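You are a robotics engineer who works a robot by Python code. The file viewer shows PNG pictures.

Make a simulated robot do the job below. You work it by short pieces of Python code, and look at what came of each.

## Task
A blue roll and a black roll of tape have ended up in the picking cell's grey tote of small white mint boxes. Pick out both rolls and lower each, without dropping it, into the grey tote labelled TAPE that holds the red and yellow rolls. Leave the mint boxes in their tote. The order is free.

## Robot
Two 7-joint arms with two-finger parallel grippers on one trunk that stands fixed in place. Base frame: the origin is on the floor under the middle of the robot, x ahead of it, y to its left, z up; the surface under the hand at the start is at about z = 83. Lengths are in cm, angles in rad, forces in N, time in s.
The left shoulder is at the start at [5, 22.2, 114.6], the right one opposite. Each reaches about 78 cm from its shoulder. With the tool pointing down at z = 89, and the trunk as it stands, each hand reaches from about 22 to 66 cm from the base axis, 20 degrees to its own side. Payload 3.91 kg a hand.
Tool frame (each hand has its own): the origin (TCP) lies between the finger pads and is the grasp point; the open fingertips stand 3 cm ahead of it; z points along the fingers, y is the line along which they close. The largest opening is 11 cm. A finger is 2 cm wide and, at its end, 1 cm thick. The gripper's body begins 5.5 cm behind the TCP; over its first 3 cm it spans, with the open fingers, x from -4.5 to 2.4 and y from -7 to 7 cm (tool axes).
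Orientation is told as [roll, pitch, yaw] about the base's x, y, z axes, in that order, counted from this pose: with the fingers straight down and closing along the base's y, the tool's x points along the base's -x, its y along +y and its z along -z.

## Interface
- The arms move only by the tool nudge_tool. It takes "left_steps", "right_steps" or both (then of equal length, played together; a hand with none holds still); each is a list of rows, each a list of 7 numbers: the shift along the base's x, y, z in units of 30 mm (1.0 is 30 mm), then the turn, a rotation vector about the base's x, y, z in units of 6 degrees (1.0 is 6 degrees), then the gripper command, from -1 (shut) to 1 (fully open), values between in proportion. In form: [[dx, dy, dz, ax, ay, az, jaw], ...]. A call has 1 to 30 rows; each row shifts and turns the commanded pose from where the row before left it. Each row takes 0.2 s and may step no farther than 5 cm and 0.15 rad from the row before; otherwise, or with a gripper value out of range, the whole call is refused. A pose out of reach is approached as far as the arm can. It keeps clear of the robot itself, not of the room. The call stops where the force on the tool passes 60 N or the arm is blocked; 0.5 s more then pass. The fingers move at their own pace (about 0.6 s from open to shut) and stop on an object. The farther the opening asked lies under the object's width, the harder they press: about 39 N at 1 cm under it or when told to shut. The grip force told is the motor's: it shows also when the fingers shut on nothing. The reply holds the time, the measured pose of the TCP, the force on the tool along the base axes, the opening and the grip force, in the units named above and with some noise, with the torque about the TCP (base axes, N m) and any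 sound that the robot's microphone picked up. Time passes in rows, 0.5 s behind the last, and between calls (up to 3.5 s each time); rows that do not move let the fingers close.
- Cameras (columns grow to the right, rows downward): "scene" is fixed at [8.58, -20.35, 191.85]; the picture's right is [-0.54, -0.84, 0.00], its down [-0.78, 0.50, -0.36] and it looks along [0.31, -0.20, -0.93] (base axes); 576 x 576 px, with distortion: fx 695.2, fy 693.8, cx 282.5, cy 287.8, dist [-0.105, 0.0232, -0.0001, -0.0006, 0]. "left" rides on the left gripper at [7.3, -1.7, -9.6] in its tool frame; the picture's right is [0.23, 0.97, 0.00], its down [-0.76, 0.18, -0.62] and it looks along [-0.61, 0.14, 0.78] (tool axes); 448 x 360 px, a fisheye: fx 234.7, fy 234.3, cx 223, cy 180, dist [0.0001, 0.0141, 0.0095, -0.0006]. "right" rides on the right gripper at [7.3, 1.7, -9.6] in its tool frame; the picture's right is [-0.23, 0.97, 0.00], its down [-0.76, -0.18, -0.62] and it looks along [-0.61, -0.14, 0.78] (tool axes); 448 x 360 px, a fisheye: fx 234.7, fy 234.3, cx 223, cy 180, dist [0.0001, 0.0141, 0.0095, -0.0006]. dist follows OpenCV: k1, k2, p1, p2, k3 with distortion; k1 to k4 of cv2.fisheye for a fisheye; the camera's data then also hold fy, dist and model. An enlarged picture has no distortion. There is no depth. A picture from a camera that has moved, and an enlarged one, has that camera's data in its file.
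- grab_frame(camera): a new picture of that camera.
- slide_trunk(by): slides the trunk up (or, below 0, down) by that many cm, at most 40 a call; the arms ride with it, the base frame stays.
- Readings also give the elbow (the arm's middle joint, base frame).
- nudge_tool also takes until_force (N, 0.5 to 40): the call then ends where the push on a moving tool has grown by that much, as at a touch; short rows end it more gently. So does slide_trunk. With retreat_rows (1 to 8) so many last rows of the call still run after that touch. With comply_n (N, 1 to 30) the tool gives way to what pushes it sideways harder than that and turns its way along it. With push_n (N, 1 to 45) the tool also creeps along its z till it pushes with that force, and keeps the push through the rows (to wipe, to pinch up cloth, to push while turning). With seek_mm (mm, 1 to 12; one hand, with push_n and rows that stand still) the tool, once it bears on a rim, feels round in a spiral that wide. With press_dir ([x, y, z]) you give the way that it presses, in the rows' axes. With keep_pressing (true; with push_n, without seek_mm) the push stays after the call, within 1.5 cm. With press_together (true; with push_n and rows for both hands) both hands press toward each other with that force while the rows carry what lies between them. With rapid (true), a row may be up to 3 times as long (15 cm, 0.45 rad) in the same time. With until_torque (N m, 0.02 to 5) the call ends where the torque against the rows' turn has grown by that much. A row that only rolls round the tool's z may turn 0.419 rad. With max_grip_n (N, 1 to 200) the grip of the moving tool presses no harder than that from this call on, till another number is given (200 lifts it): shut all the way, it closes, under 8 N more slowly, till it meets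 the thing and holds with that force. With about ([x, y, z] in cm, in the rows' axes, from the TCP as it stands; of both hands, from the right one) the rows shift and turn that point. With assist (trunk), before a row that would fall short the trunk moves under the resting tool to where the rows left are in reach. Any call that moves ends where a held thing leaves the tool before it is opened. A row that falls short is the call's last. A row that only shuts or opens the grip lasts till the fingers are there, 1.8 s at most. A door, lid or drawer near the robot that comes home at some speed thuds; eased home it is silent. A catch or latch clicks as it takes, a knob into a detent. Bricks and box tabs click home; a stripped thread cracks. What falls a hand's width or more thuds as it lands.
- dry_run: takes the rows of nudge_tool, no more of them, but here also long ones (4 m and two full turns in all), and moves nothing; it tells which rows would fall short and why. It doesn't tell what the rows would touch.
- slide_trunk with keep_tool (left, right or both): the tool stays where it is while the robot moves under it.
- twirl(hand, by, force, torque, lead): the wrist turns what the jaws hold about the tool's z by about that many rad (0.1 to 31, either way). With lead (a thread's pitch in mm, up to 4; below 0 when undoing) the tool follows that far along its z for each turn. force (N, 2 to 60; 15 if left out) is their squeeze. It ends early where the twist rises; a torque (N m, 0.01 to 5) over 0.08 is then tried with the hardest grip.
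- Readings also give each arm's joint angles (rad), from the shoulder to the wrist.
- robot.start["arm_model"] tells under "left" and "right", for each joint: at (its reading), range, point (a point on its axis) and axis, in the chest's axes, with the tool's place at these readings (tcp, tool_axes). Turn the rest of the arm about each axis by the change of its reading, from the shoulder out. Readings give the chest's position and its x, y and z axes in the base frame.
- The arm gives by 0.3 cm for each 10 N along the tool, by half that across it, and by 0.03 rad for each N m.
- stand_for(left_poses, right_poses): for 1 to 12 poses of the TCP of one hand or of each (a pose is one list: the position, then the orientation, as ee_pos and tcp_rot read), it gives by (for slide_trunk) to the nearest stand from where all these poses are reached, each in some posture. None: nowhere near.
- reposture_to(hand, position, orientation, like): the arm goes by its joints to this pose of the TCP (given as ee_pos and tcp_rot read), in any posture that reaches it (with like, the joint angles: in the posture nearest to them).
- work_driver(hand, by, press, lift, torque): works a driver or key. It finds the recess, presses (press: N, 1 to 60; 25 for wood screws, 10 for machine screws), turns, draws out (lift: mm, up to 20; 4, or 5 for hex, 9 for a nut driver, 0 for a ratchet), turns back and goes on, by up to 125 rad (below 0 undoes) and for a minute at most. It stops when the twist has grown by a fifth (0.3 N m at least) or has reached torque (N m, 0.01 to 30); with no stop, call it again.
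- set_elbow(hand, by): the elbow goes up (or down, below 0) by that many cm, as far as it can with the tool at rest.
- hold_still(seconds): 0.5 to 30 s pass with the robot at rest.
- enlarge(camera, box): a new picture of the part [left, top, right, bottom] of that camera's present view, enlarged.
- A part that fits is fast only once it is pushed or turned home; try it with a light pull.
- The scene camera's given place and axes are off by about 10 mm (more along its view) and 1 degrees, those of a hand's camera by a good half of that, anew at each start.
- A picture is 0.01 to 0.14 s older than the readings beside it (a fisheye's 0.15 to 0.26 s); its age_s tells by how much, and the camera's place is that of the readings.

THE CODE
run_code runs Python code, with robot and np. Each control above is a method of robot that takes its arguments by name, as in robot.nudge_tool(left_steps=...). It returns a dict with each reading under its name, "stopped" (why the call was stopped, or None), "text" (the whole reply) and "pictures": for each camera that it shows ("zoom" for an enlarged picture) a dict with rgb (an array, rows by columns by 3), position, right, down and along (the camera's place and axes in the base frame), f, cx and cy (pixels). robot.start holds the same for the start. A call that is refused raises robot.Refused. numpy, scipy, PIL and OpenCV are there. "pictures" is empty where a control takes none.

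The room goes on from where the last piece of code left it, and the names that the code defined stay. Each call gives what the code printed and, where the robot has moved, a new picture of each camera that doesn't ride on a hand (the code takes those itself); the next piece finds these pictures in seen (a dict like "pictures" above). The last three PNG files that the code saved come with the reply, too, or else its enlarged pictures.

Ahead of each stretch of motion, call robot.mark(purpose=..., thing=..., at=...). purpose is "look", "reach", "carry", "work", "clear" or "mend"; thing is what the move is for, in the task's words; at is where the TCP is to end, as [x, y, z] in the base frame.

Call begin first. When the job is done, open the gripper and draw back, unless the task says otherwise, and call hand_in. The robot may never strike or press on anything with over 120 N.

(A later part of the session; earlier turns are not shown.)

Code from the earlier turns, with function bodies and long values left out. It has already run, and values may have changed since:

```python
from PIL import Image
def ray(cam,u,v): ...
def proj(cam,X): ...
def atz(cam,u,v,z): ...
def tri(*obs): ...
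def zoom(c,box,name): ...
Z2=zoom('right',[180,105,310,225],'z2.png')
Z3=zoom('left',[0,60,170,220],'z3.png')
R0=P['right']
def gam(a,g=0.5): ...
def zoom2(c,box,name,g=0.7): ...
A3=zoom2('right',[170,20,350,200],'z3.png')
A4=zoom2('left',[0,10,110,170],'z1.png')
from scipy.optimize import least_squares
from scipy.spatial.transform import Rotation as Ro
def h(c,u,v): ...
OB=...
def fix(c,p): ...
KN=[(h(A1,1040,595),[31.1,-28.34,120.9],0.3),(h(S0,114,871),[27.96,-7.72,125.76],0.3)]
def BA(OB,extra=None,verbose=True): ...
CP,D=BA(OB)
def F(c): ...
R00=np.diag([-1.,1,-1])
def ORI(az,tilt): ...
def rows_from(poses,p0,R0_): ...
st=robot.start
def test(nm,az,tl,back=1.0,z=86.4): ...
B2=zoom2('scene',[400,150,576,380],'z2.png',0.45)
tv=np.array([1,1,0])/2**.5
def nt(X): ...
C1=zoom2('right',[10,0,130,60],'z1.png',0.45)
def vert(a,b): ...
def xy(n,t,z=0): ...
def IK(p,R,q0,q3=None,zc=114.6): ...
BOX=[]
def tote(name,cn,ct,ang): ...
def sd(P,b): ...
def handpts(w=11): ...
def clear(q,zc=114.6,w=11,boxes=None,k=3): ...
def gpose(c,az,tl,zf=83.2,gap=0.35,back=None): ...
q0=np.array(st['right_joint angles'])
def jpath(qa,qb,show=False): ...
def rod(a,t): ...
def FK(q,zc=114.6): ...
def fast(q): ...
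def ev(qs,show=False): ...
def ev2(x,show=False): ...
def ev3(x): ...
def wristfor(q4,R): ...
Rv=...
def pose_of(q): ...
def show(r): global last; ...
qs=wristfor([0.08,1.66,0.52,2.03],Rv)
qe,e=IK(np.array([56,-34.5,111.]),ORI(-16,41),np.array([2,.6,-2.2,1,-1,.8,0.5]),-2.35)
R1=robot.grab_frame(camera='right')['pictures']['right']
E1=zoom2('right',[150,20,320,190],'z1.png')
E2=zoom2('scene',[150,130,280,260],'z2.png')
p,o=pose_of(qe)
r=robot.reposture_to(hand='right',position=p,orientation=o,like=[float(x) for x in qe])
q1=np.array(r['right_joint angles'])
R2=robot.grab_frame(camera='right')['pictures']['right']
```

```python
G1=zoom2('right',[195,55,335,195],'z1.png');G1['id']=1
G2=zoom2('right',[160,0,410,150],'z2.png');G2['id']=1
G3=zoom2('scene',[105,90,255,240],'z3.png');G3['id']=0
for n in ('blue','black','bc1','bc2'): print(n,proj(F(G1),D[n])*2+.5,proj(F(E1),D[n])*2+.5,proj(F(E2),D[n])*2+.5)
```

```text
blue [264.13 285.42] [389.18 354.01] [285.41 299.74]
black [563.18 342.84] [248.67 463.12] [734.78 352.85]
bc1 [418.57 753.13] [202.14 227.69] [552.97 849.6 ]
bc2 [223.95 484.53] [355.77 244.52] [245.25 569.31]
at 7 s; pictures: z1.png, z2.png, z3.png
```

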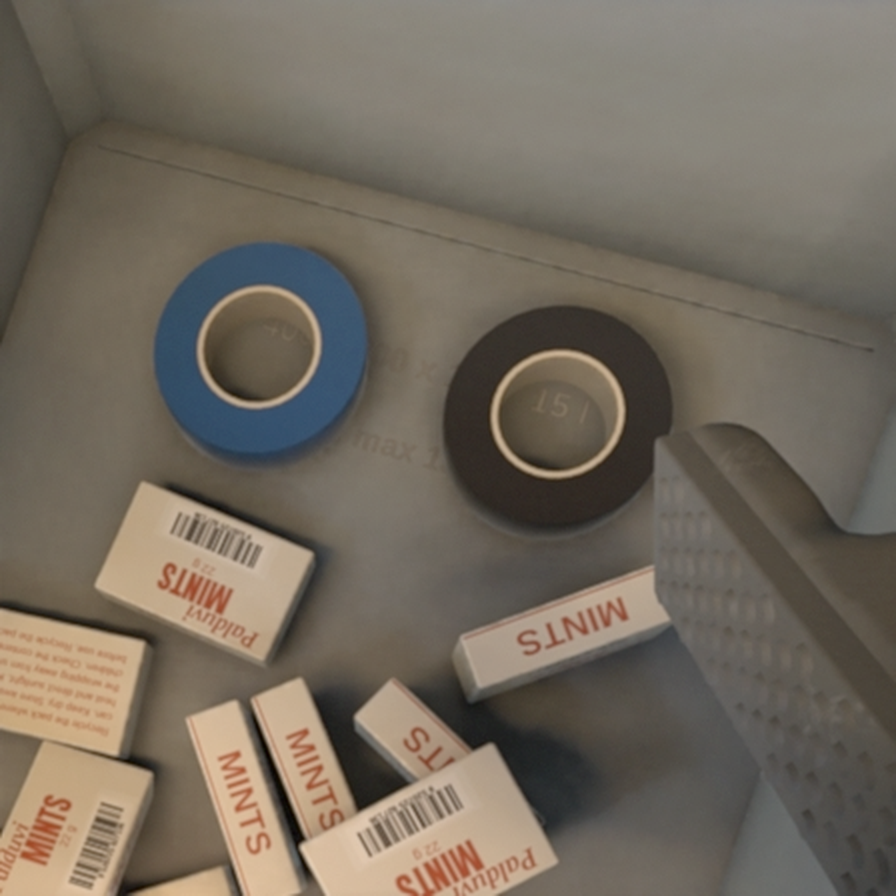

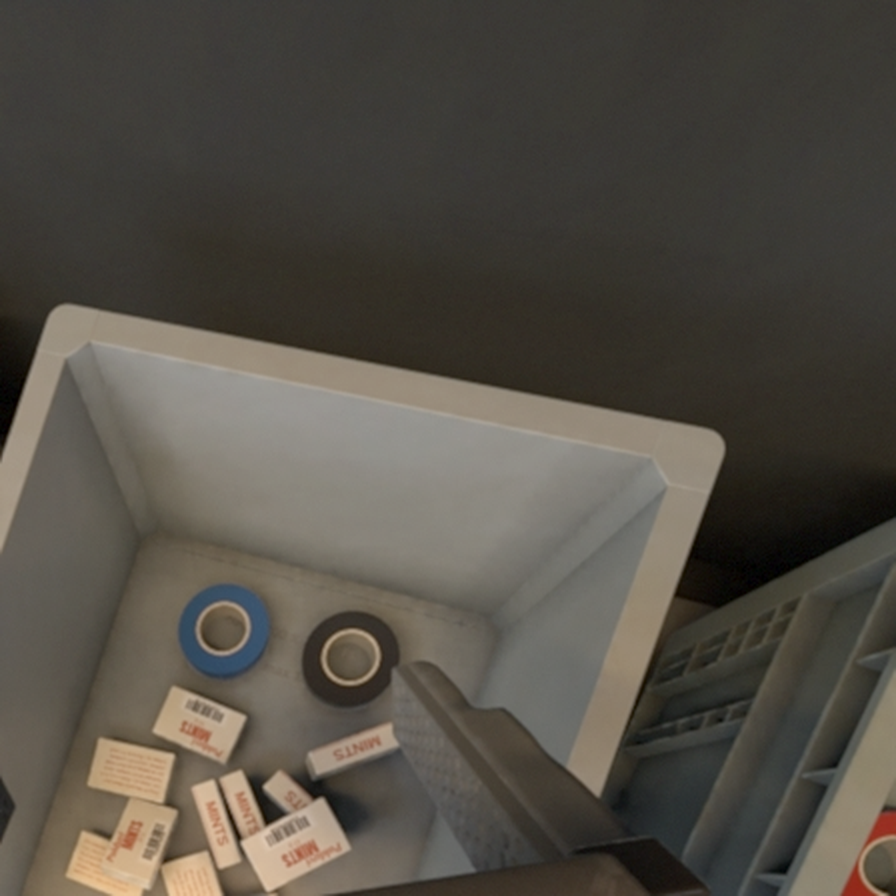

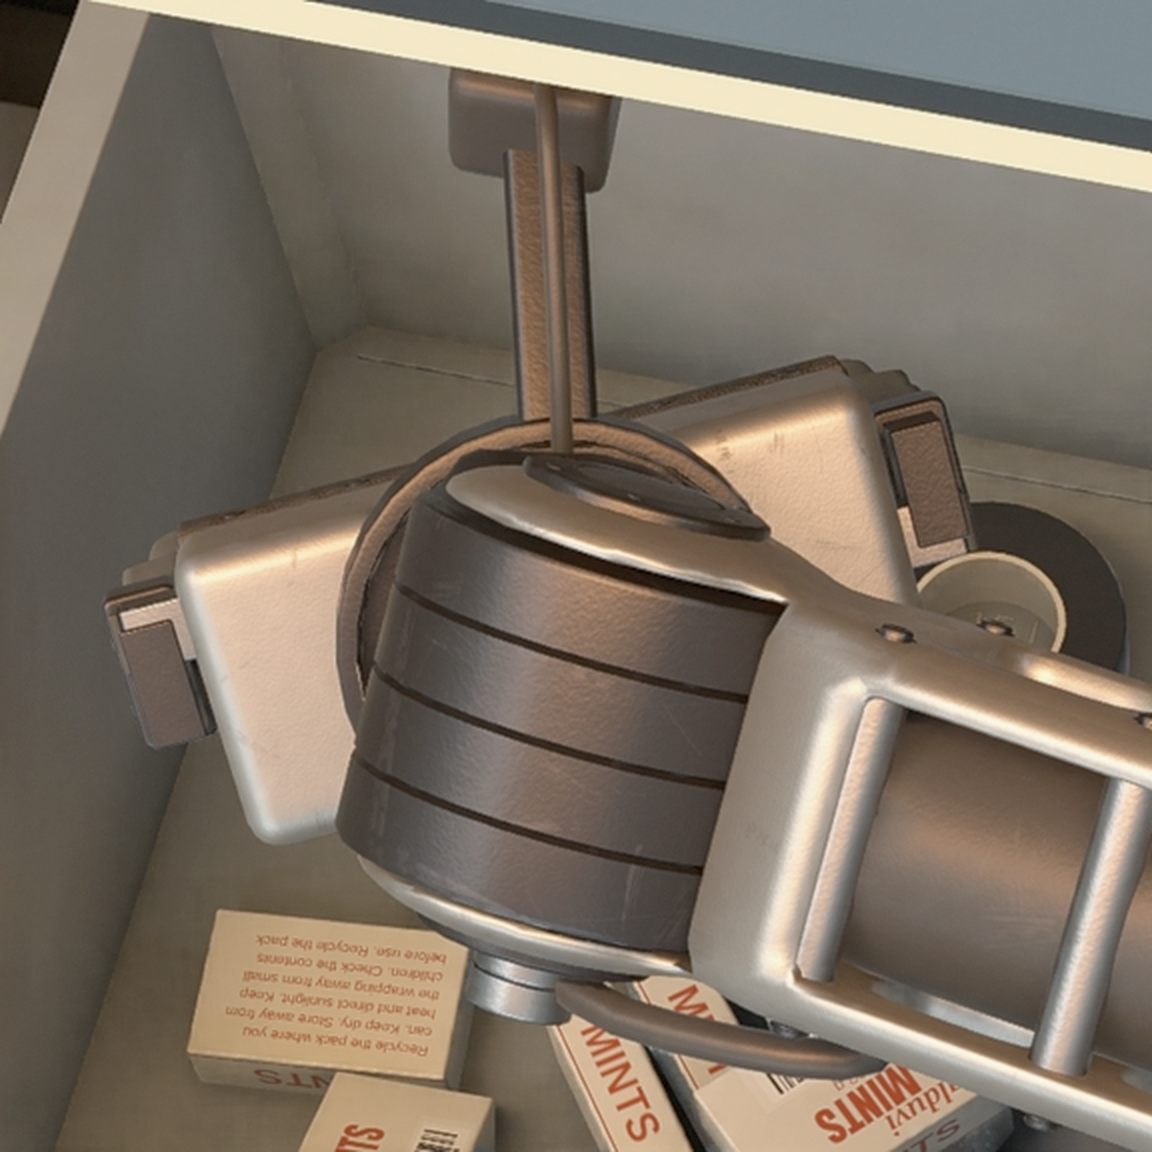

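```python
OB['blue']=[h(E2,287,300),(Z2,185,348),h(E1,396,368),h(G1,259,347)]
OB['black']=[h(E2,738,361),(Z3,228,279),(Z2,93,311),h(E1,250,473),h(G1,558,414)]
OB['bc1']=[h(E2,554,856),(Z2,180,231),(Z3,261,255),h(E1,204,236),h(G1,411,819)]
OB['bc2']=[h(E2,243,571),(Z2,217,301),h(E1,361,257),h(G1,217,540)]
OB['bb1']=[h(E2,118,499),(Z2,237,321),h(E1,414,248),h(G1,142,481)]
OB['bb2']=[h(E2,397,577),(Z2,186,289),h(E1,309,300),h(G1,314,552)]
OB['side1']=[h(E2,217,787),(Z2,248,264),h(E1,338,151),h(G1,187,718)]
OB['side2']=[h(E2,387,716),(Z2,202,267),h(E1,291,243),h(G1,301,678)]
OB['lean']=[h(E2,660,745),(Z2,144,246),h(E1,195,325),h(G1,494,743)]
OB['byblack']=[h(E2,615,639),(Z2,144,268),h(E1,232,347),h(G1,460,635)]
OB['f15']=[h(E2,743,366),h(G1,549,403)]
OB['groove']=[h(G3,358,356),h(G1,98,146)]
OB['mBRa']=[h(E1,274,819),h(G2,668,485)];OB['mBRb']=[h(E1,299,815),h(G2,652,457)]
OB['mBLa']=[h(E1,716,501),h(G2,66,357)];OB['mBLb']=[h(E1,699,526),h(G2,91,341)]
OB['redB']+= [h(R1,117,356)];OB['yel']+=[h(R1,104,277)]
pS=np.array(st['right_ee_pos']);RS=Ro.from_euler('xyz',st['right_tcp_rot']).as_matrix()@R00
def fingers(c):
    for o,y in [(h(c(A3),593,551),5.5),(h(c(A3),592,659),5.5),(h(c(R0),284,301),-5.5),(h(c(R0),303,343),-5.5)]:
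        a,d=ray(*o);a=RS.T@(a-pS);d=RS.T@d;print('finger',a+d*(y-a[1])/d[1])
fingers(lambda c:c)
ex=lambda D:[(D[n][2]-D['mFRa'][2])/.2 for n in ('mBRa','mBRb','mBLa','mBLb')]
CP,D=BA(OB,ex);fingers(F)
```

```text
finger [1.28 5.5  2.96]
finger [-0.52  5.5   2.96]
finger [ 0.77 -5.5   4.  ]
finger [-1.02 -5.5   3.9 ]
cost 43.027504226863584 389 max 4.475127236499982
[[ 0.15  0.51  0.14]
 [-0.09  1.11 -1.31]
 [ 0.17  0.41 -0.31]] [[-1.11  0.4  -0.21]
 [ 0.4  -0.07 -0.94]
 [ 0.06  0.57  0.04]]
mFRa [ 35.34 -30.24 100.96]
mFRb [ 35.35 -31.58 100.95]
mFLa [ 52.61 -12.65 100.95]
mFLb [ 53.89 -12.68 100.94]
tFLa [ 28.68 -38.55 100.93]
tFLb [ 29.96 -38.66 100.93]
t1a [ 35.52 -25.57  93.33]
t1b [ 33.24 -27.88  93.36]
t1c [ 32.01 -26.72  93.34]
t2a [ 50.14 -10.64  93.36]
t2b [ 47.85 -12.98  93.34]
t2c [ 46.66 -11.8   93.34]
t2d [48.91 -9.5  93.34]
t3a [ 23.11 -38.17  93.32]
t3b [ 20.83 -40.56  93.34]
four [ 36.75 -18.    89.35]
b5 [ 11.68 -43.04  89.28]
redF [ 26.15 -53.93  87.16]
redB [ 37.22 -67.93  87.  ]
yel [ 35.57 -57.75  87.21]
yelT [ 24.87 -58.9   88.21]
blue [ 68.73 -39.38  87.28]
black [ 62.83 -46.11  87.27]
bc1 [ 54.01 -37.1   90.79]
bc2 [ 63.96 -35.74  87.39]
mBR [ 60.42 -58.2  100.96]
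bb1 [ 66.65 -34.48  87.32]
bb2 [ 62.37 -38.16  87.18]
side1 [ 59.25 -32.8   89.28]
side2 [ 58.87 -36.22  89.16]
lean [ 54.88 -39.92  90.71]
byblack [ 58.01 -40.62  89.09]
f15 [ 63.71 -46.63  85.28]
groove [ 77.84 -37.83  85.43]
mBRa [ 59.89 -56.08 100.84]
mBRb [ 61.2  -55.96 100.94]
mBLa [ 78.37 -37.06 101.08]
mBLb [ 78.41 -38.42 101.06]
finger [1.18 5.5  1.83]
finger [-0.65  5.5   1.77]
finger [ 0.92 -5.5   2.  ]
finger [-0.87 -5.5   1.96]
at 7 s; pictures: none, as the robot has not moved
```

```python
print(atz(*h(F(R2),478,196),87.2),atz(*h(F(G1),259,347),87.2),atz(*h(F(G2),222,628),87.2),R2['position'],G1['position'],G2['position'])
KN0=list(KN)
def tw(v): return list(pS+RS@np.array(v))
KN=KN0+[(h(A3,593,551),tw([.9,5.5,2.95]),.07),(h(A3,592,659),tw([-.9,5.5,2.95]),.07),(h(R0,284,301),tw([.9,-5.5,2.95]),.07),(h(R0,303,343),tw([-.9,-5.5,2.95]),.07)]
OBb={k:v for k,v in OB.items() if k not in('yelT',)}
CPa,Da=CP,D
CP,D=BA(OBb,ex);fingers(F)
for n in OBb:
    e=[(proj(F(o[0]),D[n])-o[1:])/o[0]['f']*1000 for o in OBb[n]]
    if np.abs(e).max()>4: print(n,np.round(e,0).tolist())
H1=zoom2('right',[290,100,420,230],'z1.png');H1['id']=1
H2=zoom2('right',[50,135,180,265],'z2.png');H2['id']=1
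```

```text
[ 68.72 -39.34  87.2 ] [ 68.73 -39.39  87.2 ] [ 68.82 -39.34  87.2 ] [ 54.71 -35.96 123.  ] [ 54.71 -35.96 123.  ] [ 54.71 -35.96 123.  ]
cost 62.950157128246886 395 max 4.063975722730535
[[ 0.32  1.06  0.08]
 [-0.1   0.56 -0.87]
 [ 0.25  0.1  -0.14]] [[-0.83  0.32 -0.3 ]
 [ 0.06 -0.11 -1.1 ]
 [-0.04  0.72 -0.06]]
mFRa [ 35.41 -30.29 100.36]
mFRb [ 35.42 -31.64 100.33]
mFLa [ 52.8  -12.53 100.33]
mFLb [ 54.1  -12.56 100.32]
tFLa [ 28.73 -38.65 100.32]
tFLb [ 30.02 -38.76 100.32]
t1a [ 35.67 -25.62  92.46]
t1b [ 33.37 -27.95  92.5 ]
t1c [ 32.13 -26.79  92.47]
t2a [ 50.43 -10.52  92.5 ]
t2b [ 48.11 -12.89  92.45]
t2c [ 46.9  -11.7   92.46]
t2d [49.17 -9.38 92.45]
t3a [ 23.19 -38.33  92.49]
t3b [ 20.89 -40.74  92.51]
four [ 36.9  -17.98  88.51]
b5 [ 11.68 -43.24  88.54]
redF [ 26.3  -54.18  86.39]
redB [ 37.53 -68.33  86.19]
yel [ 35.88 -58.03  86.42]
blue [ 69.21 -39.47  86.56]
black [ 63.3  -46.27  86.53]
bc1 [ 54.39 -37.21  90.05]
bc2 [ 64.36 -35.82  86.76]
mBR [ 60.75 -58.38 100.34]
bb1 [ 67.05 -34.54  86.71]
bb2 [ 62.77 -38.25  86.54]
side1 [ 59.64 -32.86  88.6 ]
side2 [ 59.26 -36.3   88.49]
lean [ 55.27 -40.04  90.01]
byblack [ 58.42 -40.74  88.41]
f15 [ 64.16 -46.76  84.57]
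groove [ 77.83 -37.77  85.56]
mBRa [ 60.41 -56.25 100.26]
mBRb [ 61.72 -56.13 100.36]
mBLa [ 78.85 -37.11 100.49]
mBLb [ 78.89 -38.47 100.48]
finger [1.26 5.5  2.51]
finger [-0.56  5.5   2.43]
finger [ 0.99 -5.5   2.63]
finger [-0.8  -5.5   2.58]
t2d [[1.0, 0.0], [1.0, -1.0], [2.0, 4.0]]
redB [[-0.0, -3.0], [4.0, -1.0], [-1.0, 0.0], [1.0, 13.0]]
yel [[4.0, -3.0], [9.0, -0.0], [1.0, 8.0]]
blue [[-0.0, -0.0], [-0.0, 2.0], [-4.0, -5.0], [1.0, -2.0]]
bb1 [[0.0, -1.0], [0.0, 4.0], [-3.0, -5.0], [0.0, 1.0]]
side1 [[-0.0, -0.0], [-0.0, 4.0], [-4.0, -3.0], [-0.0, 1.0]]
mBRa [[2.0, -3.0], [6.0, -2.0]]
mBLa [[-0.0, -7.0], [2.0, -3.0]]
mBLb [[-0.0, -7.0], [2.0, -3.0]]
at 7 s; pictures: z1.png, z2.png
```

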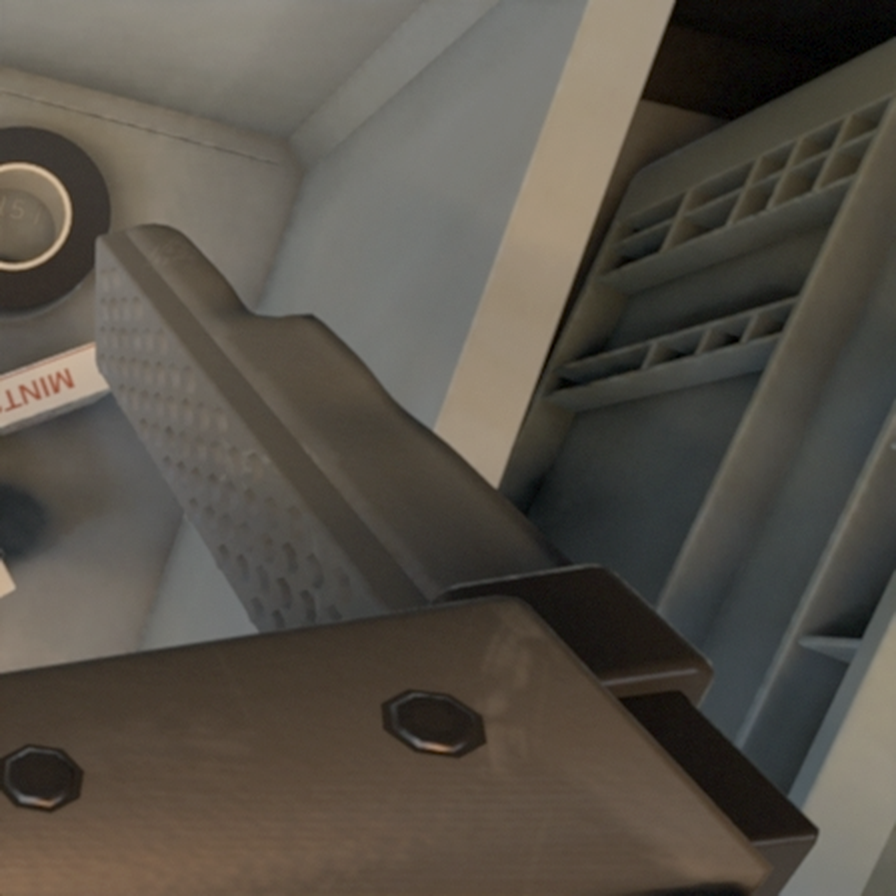

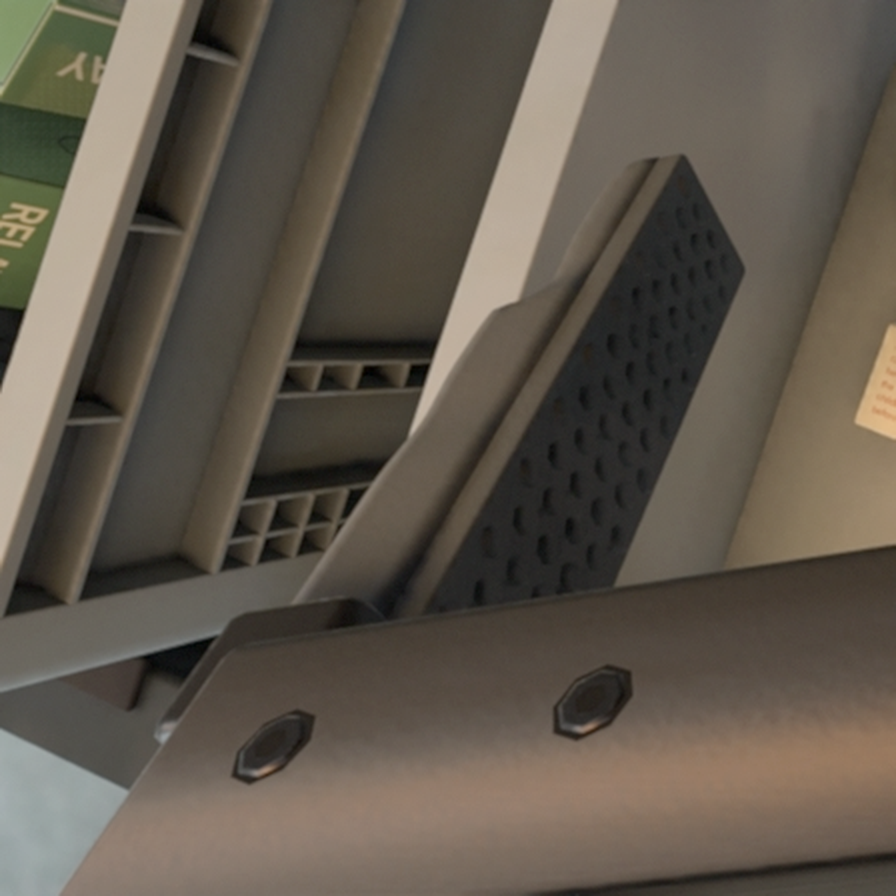

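```python
for n in ('mFRa','mFRb','mFLa','mFLb','mBRa','mBRb','mBLa','mBLb','tFLa','tFLb','blue','black','redF','redB','yel'): print(n,nt(D[n]))
ZR=100.4
tp=[nt(atz(*h(F(C1),513,460),ZR)),nt(atz(*h(F(C1),540,453),ZR)),nt(atz(*h(F(B2),900,90),ZR)),nt(atz(*h(F(B2),790,700),ZR)),nt(atz(*h(F(A4),192,803),ZR))];print(tp)
def tote(name,cn,ct,ang):
    c=xy(cn,ct);Rz=Ro.from_euler('z',-45+ang,degrees=True).as_matrix();L=[]
    for nm,o,hh in [('front',[-19.2,0],[.85,15]),('back',[19.2,0],[.85,15]),('left',[0,14.2],[20,.85]),('right',[0,-14.2],[20,.85])]:
        L.append((name+nm,c+Rz@np.array(o+[92.1]),Rz,np.array(hh+[8.5])))
    return L
BOX[:8]=tote('mint',64.7,16.1,0.3)+tote('tape',64.95,-20.9,-4.5)
qg=np.array([1.6,.5,-2.3,.7,-1.2,.5,.5])
for az in (-6,-10):
  for tl in (30,32,34,36):
    for q3 in (-2.3,-1.8):
        p,R=gpose([69.1,-39.45,0],az,tl,zf=84.7);q,e=IK(p,R,qg,q3)
        print(az,tl,p,q,round(e,2),FK(q)[2][3],clear(q,114.6,8.2))
def cur(r=None):
    r=r or last;return np.array(r['right_ee_pos']),Ro.from_euler('xyz',r['right_tcp_rot'])
def bez(P,s):
    P=[np.array(p,float) for p in P]
    while len(P)>1: P=[a+(b-a)*s for a,b in zip(P,P[1:])]
    return P[0]
def slerp(Ra,Rb,s): return Ro.from_rotvec((Rb*Ra.inv()).as_rotvec()*s)*Ra
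def ease(s): return s*s*(3-2*s)
def jaw(w): return w/5.5-1
pc,Rc_=cur()
for tl in (32,34,36):
    pg,Rg=gpose([69.1,-39.45,0],-7,tl,zf=84.3)
    pre=pg+[-1.2,0.15,7]
    poses=[(bez([pc,pre+[-2,0.3,9],pre],ease(s)),slerp(Rc_,Rg,ease(s)),jaw(8.3)) for s in np.linspace(0,1,11)[1:]]
    poses+=[(pre+(pg-pre)*s,Rg,jaw(8.3)) for s in np.linspace(0,1,7)[1:]]
    print(tl,robot.dry_run(right_steps=rows_from(poses,pc,Rc_))['text'])
```

```text
mFRa [ 46.45   3.62 100.36]
mFRb [ 47.42   2.68 100.33]
mFLa [ 46.2   28.47 100.33]
mFLb [ 47.13  29.37 100.32]
mBRa [ 82.5    2.94 100.26]
mBRb [ 83.34   3.95 100.36]
mBLa [ 82.    29.52 100.49]
mBLb [ 82.99  28.58 100.48]
tFLa [ 47.64  -7.01 100.32]
tFLb [ 48.63  -6.18 100.32]
blue [76.85 21.03 86.56]
black [77.48 12.04 86.53]
redF [ 56.91 -19.72  86.39]
redB [ 74.85 -21.78  86.19]
yel [ 66.4  -15.66  86.42]
[array([ 46.91, -32.64, 100.4 ]), array([ 46.09, -31.7 , 100.4 ]), array([ 80.71, -35.07, 100.4 ]), array([ 59.92, -33.81, 100.4 ]), array([ 83.09,  -8.52, 100.4 ])]
-6 30 [ 68.11 -39.35  88.1 ] [ 1.6   0.53 -2.3   0.63 -1.    0.67  0.11] 0.0 [ 31.5  -35.89 114.  ] [('finger-mintback', 2.0), ('cam-mintback', 2.4), ('body-mintback', 3.2)]
-6 30 [ 68.11 -39.35  88.1 ] [ 1.46  0.59 -1.8   0.63 -1.48  0.81  0.18] 0.0 [ 30.61 -37.13 111.24] [('finger-mintback', 2.0), ('cam-mintback', 2.4), ('body-mintback', 3.2)]
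-6 32 [ 68.04 -39.34  88.07] [ 1.61  0.56 -2.3   0.7  -1.07  0.62  0.17] 0.0 [ 31.08 -36.7  114.38] [('finger-mintback', 2.0), ('cam-mintback', 2.8), ('body-mintback', 3.4)]
-6 32 [ 68.04 -39.34  88.07] [ 1.46  0.63 -1.8   0.7  -1.53  0.76  0.24] 0.0 [ 30.06 -38.05 111.28] [('finger-mintback', 2.0), ('cam-mintback', 2.8), ('fore-mintright', 3.3)]
-6 34 [ 67.98 -39.33  88.04] [ 1.62  0.58 -2.3   0.76 -1.14  0.56  0.23] 0.0 [ 30.68 -37.39 114.64] [('finger-mintback', 2.0), ('cam-mintback', 3.2), ('body-mintback', 3.6)]
-6 34 [ 67.98 -39.33  88.04] [ 1.45  0.66 -1.8   0.76 -1.58  0.72  0.29] 0.0 [ 29.54 -38.83 111.27] [('finger-mintback', 2.0), ('fore-mintright', 2.9), ('cam-mintback', 3.2)]
-6 36 [ 67.91 -39.33  88.01] [ 1.63  0.61 -2.3   0.81 -1.21  0.51  0.3 ] 0.0 [ 30.31 -37.99 114.82] [('finger-mintback', 2.0), ('cam-mintback', 3.6), ('finger-mintleft', 3.7)]
-6 36 [ 67.91 -39.33  88.01] [ 1.45  0.68 -1.8   0.81 -1.64  0.68  0.35] 0.0 [ 29.07 -39.51 111.22] [('finger-mintback', 2.0), ('fore-mintright', 2.5), ('cam-mintback', 3.6)]
-10 30 [ 68.12 -39.28  88.1 ] [ 1.6   0.52 -2.3   0.64 -1.08  0.68  0.24] 0.0 [ 31.6  -35.7  114.12] [('finger-mintback', 2.2), ('cam-mintback', 2.4), ('finger-mintleft', 3.6)]
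-10 30 [ 68.12 -39.28  88.1 ] [ 1.46  0.58 -1.8   0.64 -1.54  0.82  0.3 ] 0.0 [ 30.7  -36.98 111.27] [('finger-mintback', 2.2), ('cam-mintback', 2.4), ('finger-mintleft', 3.6)]
-10 32 [ 68.05 -39.26  88.07] [ 1.62  0.55 -2.3   0.71 -1.15  0.62  0.31] 0.0 [ 31.2  -36.47 114.49] [('finger-mintback', 2.2), ('cam-mintback', 2.9), ('finger-mintleft', 3.6)]
-10 32 [ 68.05 -39.26  88.07] [ 1.46  0.62 -1.8   0.71 -1.6   0.78  0.36] 0.0 [ 30.17 -37.87 111.3 ] [('finger-mintback', 2.2), ('cam-mintback', 2.9), ('fore-mintright', 3.5)]
-10 34 [ 67.99 -39.25  88.04] [ 1.63  0.57 -2.3   0.77 -1.23  0.57  0.39] 0.0 [ 30.82 -37.14 114.74] [('finger-mintback', 2.2), ('cam-mintback', 3.3), ('finger-mintleft', 3.6)]
-10 34 [ 67.99 -39.25  88.04] [ 1.46  0.65 -1.8   0.77 -1.66  0.74  0.42] 0.0 [ 29.68 -38.63 111.29] [('finger-mintback', 2.2), ('fore-mintright', 3.1), ('cam-mintback', 3.3)]
-10 36 [ 67.92 -39.24  88.01] [ 1.64  0.6  -2.3   0.83 -1.32  0.53  0.47] 0.0 [ 30.48 -37.72 114.91] [('finger-mintback', 2.2), ('finger-mintleft', 3.6), ('cam-mintback', 3.7)]
-10 36 [ 67.92 -39.24  88.01] [ 1.45  0.67 -1.8   0.83 -1.72  0.7   0.48] 0.0 [ 29.23 -39.28 111.24] [('finger-mintback', 2.2), ('fore-mintright', 2.7), ('finger-mintleft', 3.6)]
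32 every row is in reach
34 every row is in reach
36 every row is in reach
at 7 s; pictures: scene
```

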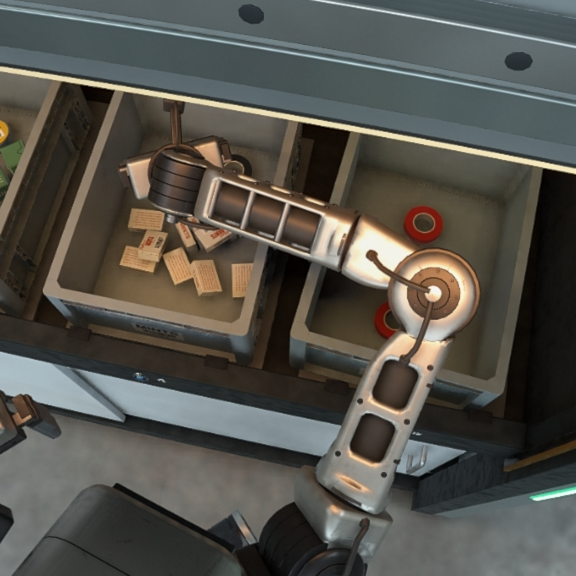

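```python
AZ,TL=-7,33
pg,Rg=gpose([69.1,-39.45,0],AZ,TL,zf=84.7)
pre=pg+[-1.2,0.15,6.5]
poses=[(bez([pc,pre+[-2,0.3,9],pre],ease(s)),slerp(Rc_,Rg,ease(s)),jaw(8.3)) for s in np.linspace(0,1,12)[1:]]
robot.mark(purpose='reach',thing='blue roll of tape',at=[float(x) for x in pg])
r=robot.nudge_tool(right_steps=rows_from(poses,pc,Rc_));show(r);print(pre)
q1=np.array(r['right_joint angles']);print(clear(q1,r['chest position'][2],8.3))
R3=robot.grab_frame(camera='right')['pictures']['right'];R3['id']=1
Image.fromarray(gam(R3['rgb'],0.7)).resize((896,720),Image.LANCZOS).save('z1.png')
J1=zoom2('right',[140,80,360,270],'z2.png');J1['id']=1
for n in ('blue','black','bb1','bb2','bc2','f15'): print(n,proj(F(J1),D[n])*2+.5)
```

```text
stopped None
time 9.3
right_ee_pos [66.8, -39.29, 94.42]
right_tcp_rot [-0.004, 0.574, 3.02]
right_contact_force [0.2, -0.1, -1.0]
right_gripper_width 8.31
right_grasp_force 0.1
right_joint angles [1.695, 0.719, -2.026, 0.932, -1.475, 0.784, 0.382]
right_elbow [28.51, -40.53, 116.72]
chest position [0.02, 0.03, 114.58]
{"right joints allow a turn about the tool's z of": [2.618, -3.316]}
[ 66.81 -39.17  94.56]
[('finger-mintback', 2.9), ('finger-mintleft', 4.4), ('body-mintback', 4.5)]
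blue [346.53 321.76]
black [679.22 470.98]
bb1 [190.42 457.68]
bb2 [371.94 574.97]
bc2 [265.2 542.7]
f15 [667.13 427.92]
at 9 s; pictures: scene, z1.png, z2.png
```

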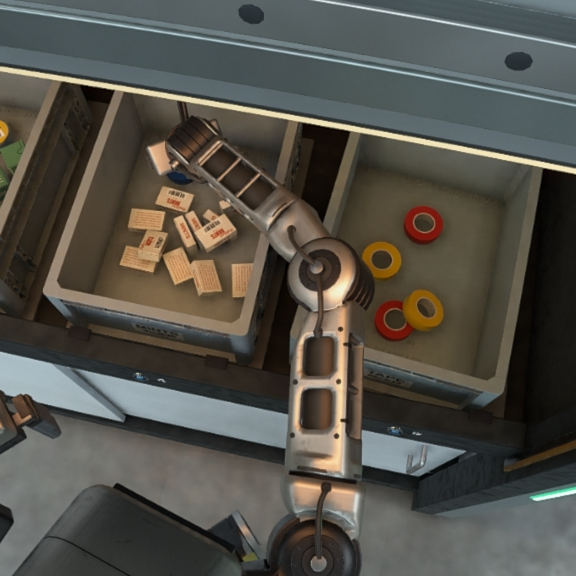

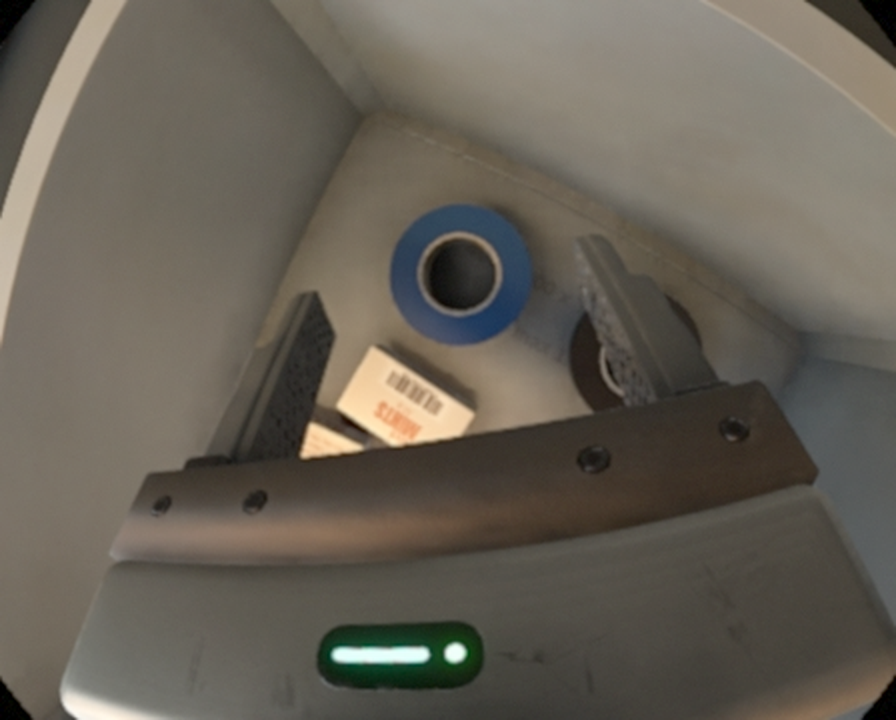

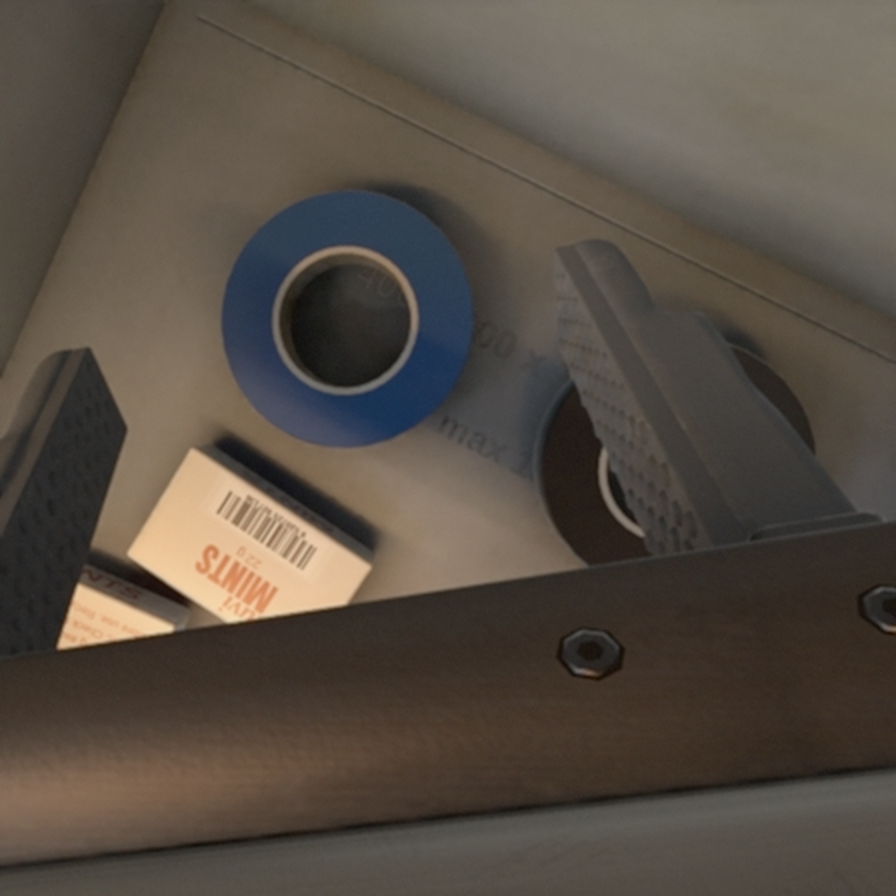

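```python
OB['blue'].append(h(J1,346,320));OB['bb1'].append(h(J1,193,448));OB['bb2'].append(h(J1,374,567));OB['bc2'].append(h(J1,266,530));OB['groove'].append(h(J1,196,16))
OB['fmax']=[h(J1,472,440),h(G1,384,444)]
OB['f4']=[h(J1,367,279),h(G1,271,326),h(E2,309,285)]
OBb={k:v for k,v in OB.items() if k not in('yelT',)}
CP,D=BA(OBb,ex,False);print(CP)
for n in ('blue','black','bb1','bb2','f15','fmax','f4','groove','mBRa','side1','byblack','lean'): print(n,D[n])
print([np.linalg.norm(atz(*h(F(J1),*uv),D['blue'][2])-atz(*h(F(J1),346,320),D['blue'][2])).round(2) for uv in [(222,320),(473,320),(350,190),(345,446)]])
KNf=KN;KN=KN0;CPb,Db=BA(OBb,ex,False);KN=KNf;print(CPb)
for n in ('blue','black','f15','fmax','f4'): print(n,Db[n])
pc,Rc_=cur();Rm=Rc_.as_matrix()@R00
for uv,y in [((557,248),4.15),((558,346),4.15),((90,347),-4.15),((127,427),-4.15)]:
    a,d=ray(*h(F(J1),*uv));a=Rm.T@(a-pc);d=Rm.T@d;print('finger',a+d*(y-a[1])/d[1])
K1=zoom2('scene',[320,130,550,360],'z1.png');K1['id']=0
```

```text
[[ 0.39  1.05 -0.11 -0.01  0.01 -0.01]
 [-0.09  0.59 -0.85  0.   -0.   -0.02]
 [ 0.33  0.07 -0.16  0.    0.01 -0.  ]]
blue [ 69.29 -39.46  86.42]
black [ 63.4  -46.31  86.34]
bb1 [ 67.28 -34.55  86.29]
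bb2 [ 62.91 -38.3   86.22]
f15 [ 64.26 -46.79  84.41]
fmax [ 65.32 -41.72  84.78]
f4 [ 70.33 -40.22  84.83]
groove [ 78.37 -37.78  84.89]
mBRa [ 60.5  -56.32 100.15]
side1 [ 59.7  -32.85  88.42]
byblack [ 58.49 -40.76  88.23]
lean [ 55.32 -40.06  89.85]
[np.float64(3.24), np.float64(3.19), np.float64(3.22), np.float64(3.22)]
[[ 0.29  0.52 -0.17 -0.02  0.01 -0.01]
 [-0.15  1.11 -1.27  0.01 -0.   -0.02]
 [ 0.27  0.35 -0.35  0.    0.01 -0.  ]]
blue [ 68.93 -39.39  86.95]
black [ 63.02 -46.18  86.94]
f15 [ 63.88 -46.68  85.01]
fmax [ 64.98 -41.66  85.31]
f4 [ 69.99 -40.17  85.3 ]
finger [1.18 4.15 2.54]
finger [-0.89  4.15  2.81]
finger [ 1.2  -4.15  2.13]
finger [-0.63 -4.15  2.2 ]
at 9 s; pictures: z1.png
```

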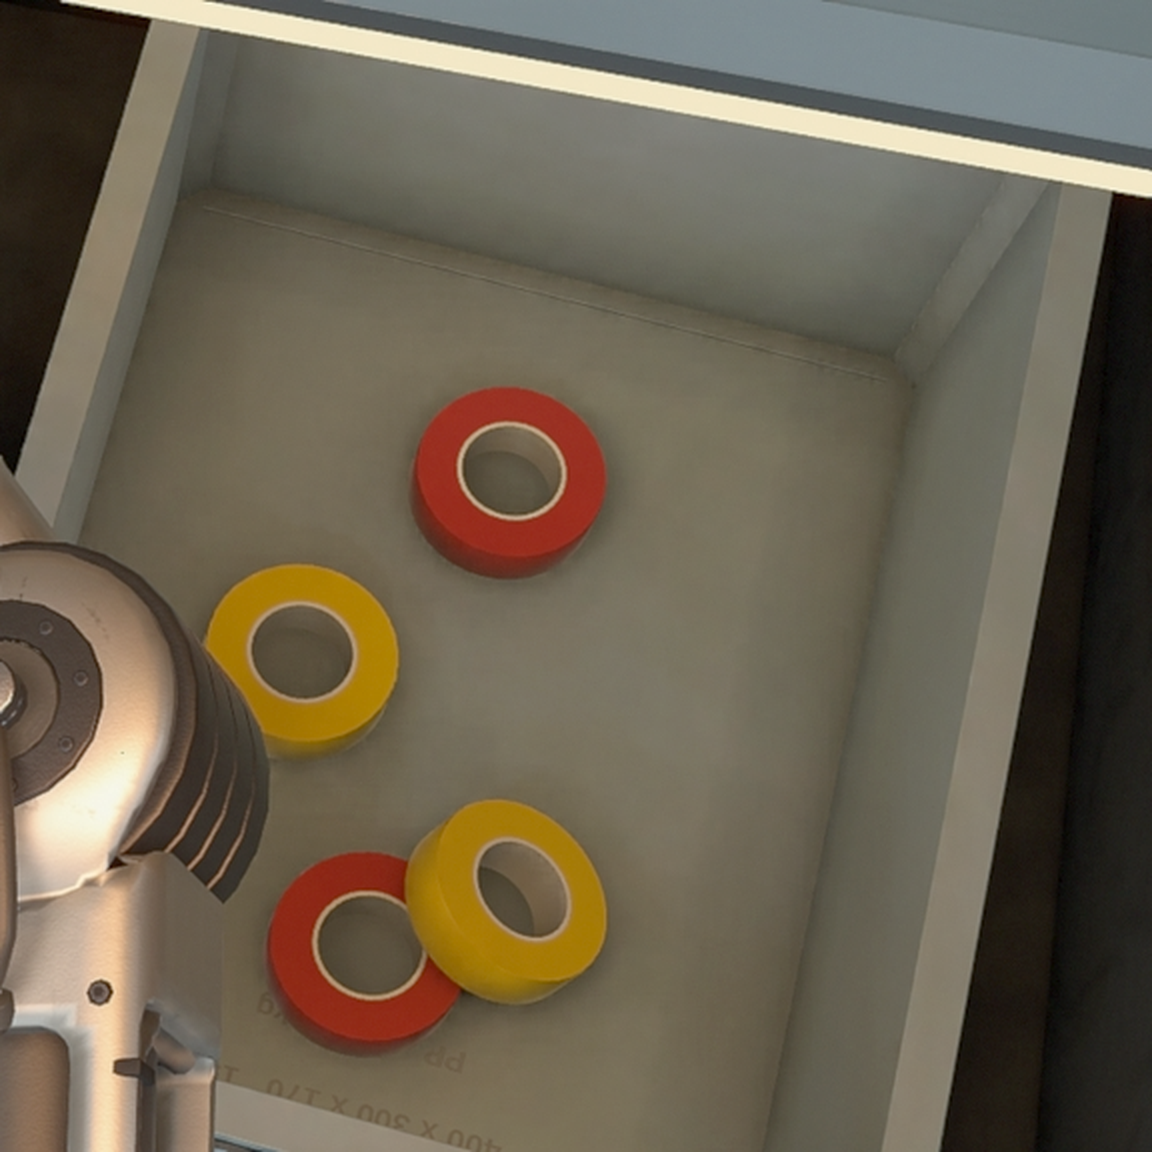

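```python
pg=np.array([68.0,-39.28,87.65])
poses=[(bez([pc,pg+[-0.2,0,3],pg],s),Rg,jaw(8.3)) for s in np.linspace(0,1,13)[1:]]
r=robot.nudge_tool(right_steps=rows_from(poses,pc,Rc_),until_force=4);show(r)
if not r['stopped']:
    r=robot.nudge_tool(right_steps=[[0,0,0,0,0,0,jaw(5.0)]],max_grip_n=20);show(r)
R4=robot.grab_frame(camera='right')['pictures']['right'];R4['id']=1
Image.fromarray(gam(R4['rgb'],0.7)).resize((896,720),Image.LANCZOS).save('z1.png')
print(clear(np.array(r['right_joint angles']),r['chest position'][2],6.5))
```

```text
stopped None
time 12.5
right_ee_pos [68.12, -39.25, 87.73]
right_tcp_rot [-0.002, 0.574, 3.02]
right_contact_force [0.2, 0.1, -0.7]
right_gripper_width 8.31
right_grasp_force 0.1
right_joint angles [1.51, 0.616, -1.976, 0.721, -1.419, 0.684, 0.278]
right_elbow [30.24, -37.9, 112.25]
chest position [0.02, 0.03, 114.58]
{"right joints allow a turn about the tool's z of": [2.793, -3.316]}
stopped None
time 13.7
right_ee_pos [68.1, -39.24, 87.69]
right_tcp_rot [0.001, 0.581, 3.019]
right_contact_force [0.3, 0.2, -1.1]
right_gripper_width 6.41
right_grasp_force 17.5
right_joint angles [1.511, 0.62, -1.983, 0.731, -1.429, 0.675, 0.293]
right_elbow [30.24, -38.28, 112.66]
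chest position [0.02, 0.03, 114.58]
{'left_mean force': [0.2, -0.01, -0.06], 'right_mean force': [-0.06, -0.14, -0.08], "right joints allow a turn about the tool's z of": [2.793, -3.316]}
[('finger-mintback', 2.6), ('cam-mintback', 3.0), ('fore-mintright', 3.5)]
at 14 s; pictures: scene, z1.png
```

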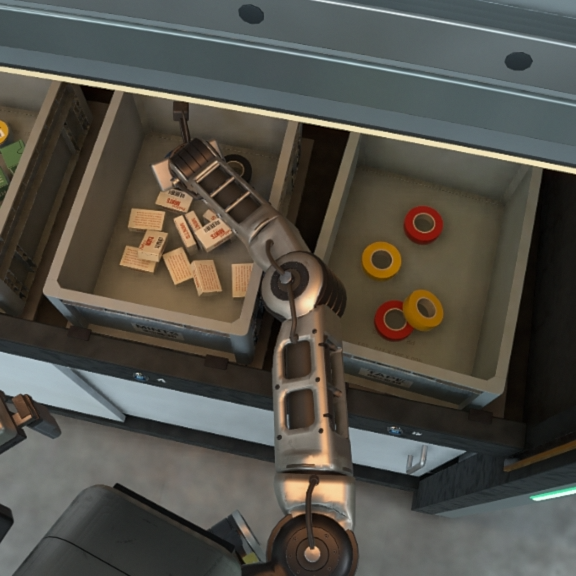

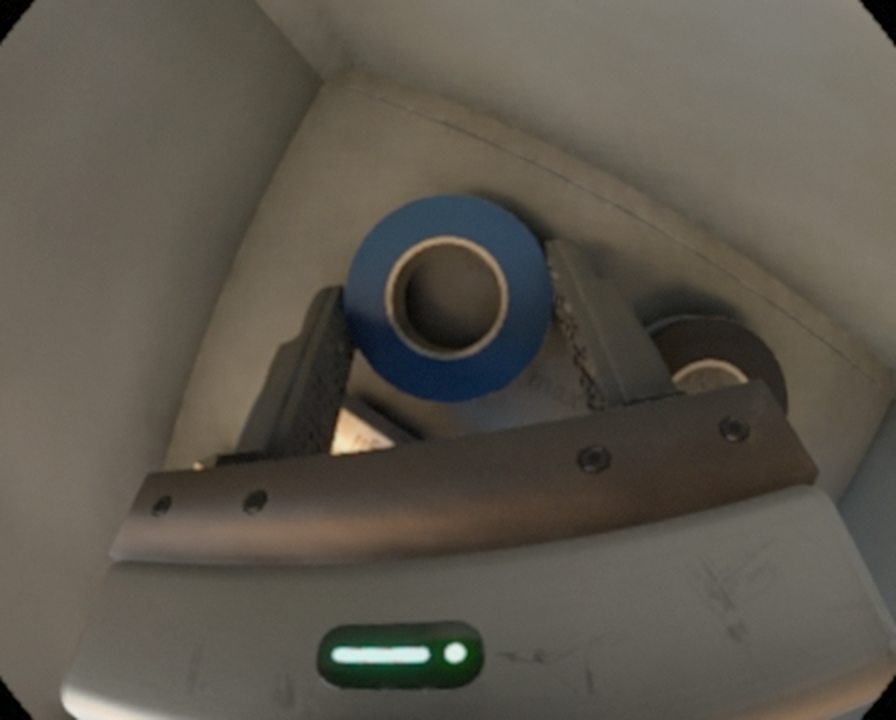

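```python
GB=cur();qB=np.array(last['right_joint angles'])
fk=F(K1)
print('floor',[nt(atz(*h(fk,*uv),84.5)) for uv in [(178,202),(212,189),(893,355),(913,385),(85,530),(770,1140)]])
print('rim',[nt(atz(*h(fk,*uv),100.2)) for uv in [(200,30),(52,530),(1061,185),(885,1145)]])
TR=dict(redB=atz(*h(fk,511,471),86.3),yel=atz(*h(fk,302,652),86.3),redF=atz(*h(fk,370,946),86.3),yelT=atz(*h(fk,522,889),87.8))
for k,v in TR.items(): print(k,v,nt(v))
for b in BOX[4:8]: print(b[0],nt(b[1]))
cb=atz(*h(F(R4),447,297),86.4);print('held centre',cb,cb-GB[0])
CYL=[(TR['redB'],3.25,86.5),(TR['yel'],3.25,86.5),(TR['redF'],3.25,86.5),(TR['yelT']+tv*0.4,3.4,89.8)]
def hand_dense(w):
    L=[(x,y,z) for x in np.linspace(-4.5,2.4,5) for y in np.linspace(-7,7,15) for z in (-5.5,-8,-10.5)]
    L+=[(x,s*(w/2+y),z) for s in (-1,1) for z in np.linspace(2.7,-5.5,17) for x in (-1,0,1) for y in (0,1.0 if z>1 else 1.4)]
    return np.array(L)
def cylclear(Pp,cyl):
    out=[]
    for c,rr,zt in cyl:
        a=np.linalg.norm(Pp[:,:2]-c[:2],axis=1)-rr;b=Pp[:,2]-zt
        out.append(np.where((a<0)&(b<0),np.maximum(a,b),np.hypot(np.maximum(a,0),np.maximum(b,0))).min())
    return np.array(out)
def spot(n,t,az,tl,cyl,w=7.6,back=1.4,z=87.7):
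    c=xy(n,t);d=np.array([np.cos(np.radians(az)),np.sin(np.radians(az)),0]);p=c-d*back;p[2]=z;R=ORI(az,tl);Rm=R.as_matrix()@R00
    Hh=handpts(w)[0];Pp=p+Hh[:,:3]@Rm.T
    cw=min((sd(Pp,b)-Hh[:,3]).min() for b in BOX[4:8])
    cr=cylclear(p+hand_dense(w)@Rm.T,cyl).min()
    cc=min(np.linalg.norm(c[:2]-k[0][:2])-k[1]-3.25 for k in cyl)
    return p,R,(cw,cr,cc)
L=[]
for n in np.arange(64,80,1.):
  for t in np.arange(-30,-11,1.):
    if min(np.linalg.norm(xy(n,t)[:2]-k[0][:2]) for k in CYL)<7.7: continue
    for az in range(-100,21,10):
        c=spot(n,t,az,33,CYL)[2];L.append((min(c[0]-0.4,c[1],c[2]),n,t,az,*c))
L=np.array(sorted(L,reverse=True));print(L[L[:,2]>-20][:6]);print(L[L[:,2]<-20][:8])
```

```text
floor [array([83.9 , -8.63, 84.5 ]), array([84.7 , -9.73, 84.5 ]), array([ 83.46, -34.52,  84.5 ]), array([ 82.43, -35.34,  84.5 ]), array([70.38, -7.85, 84.5 ]), array([ 53.92, -33.76,  84.5 ])]
rim [array([ 80.69,  -8.22, 100.2 ]), array([ 62.71,  -7.06, 100.2 ]), array([ 81.14, -35.19, 100.2 ]), array([ 49.44, -33.25, 100.2 ])]
redB [ 37.65 -68.39  86.3 ] [ 74.98 -21.74  86.3 ]
yel [ 35.96 -58.4   86.3 ] [ 66.72 -15.87  86.3 ]
redF [ 26.27 -54.27  86.3 ] [ 56.95 -19.8   86.3 ]
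yelT [ 24.95 -59.08  87.8 ] [ 59.42 -24.13  87.8 ]
tapefront [ 45.81 -19.39  92.1 ]
tapeback [ 84.09 -22.41  92.1 ]
tapeleft [66.06 -6.74 92.1 ]
taperight [ 63.84 -35.06  92.1 ]
held centre [ 69.23 -39.36  86.4 ] [ 1.13 -0.12 -1.29]
[[  1.52  76.   -13.    20.     1.92   1.62   2.3 ]
 [  1.5   77.   -14.    10.     2.06   2.14   1.5 ]
 [  1.3   76.   -14.    10.     2.24   1.57   1.3 ]
 [  1.19  77.   -14.     0.     1.59   1.56   1.5 ]
 [  1.11  78.   -14.     0.     1.51   2.17   1.81]
 [  1.11  76.   -14.    20.     2.15   1.11   1.3 ]]
[[   0.94   78.    -29.    -80.      1.34    1.36    1.37]
 [   0.86   76.    -30.   -100.      1.26    1.93    1.83]
 [   0.84   77.    -30.   -100.      1.24    2.45    2.01]
 [   0.79   75.    -30.   -100.      1.19    1.48    1.76]
 [   0.71   74.    -30.   -100.      1.11    0.97    1.82]
 [   0.63   73.    -30.   -100.      1.03    0.68    2.  ]
 [   0.5    72.    -30.   -100.      0.95    0.5     2.28]
 [   0.48   77.    -30.    -90.      0.88    1.89    2.01]]
at 14 s; pictures: none, as the robot has not moved
```

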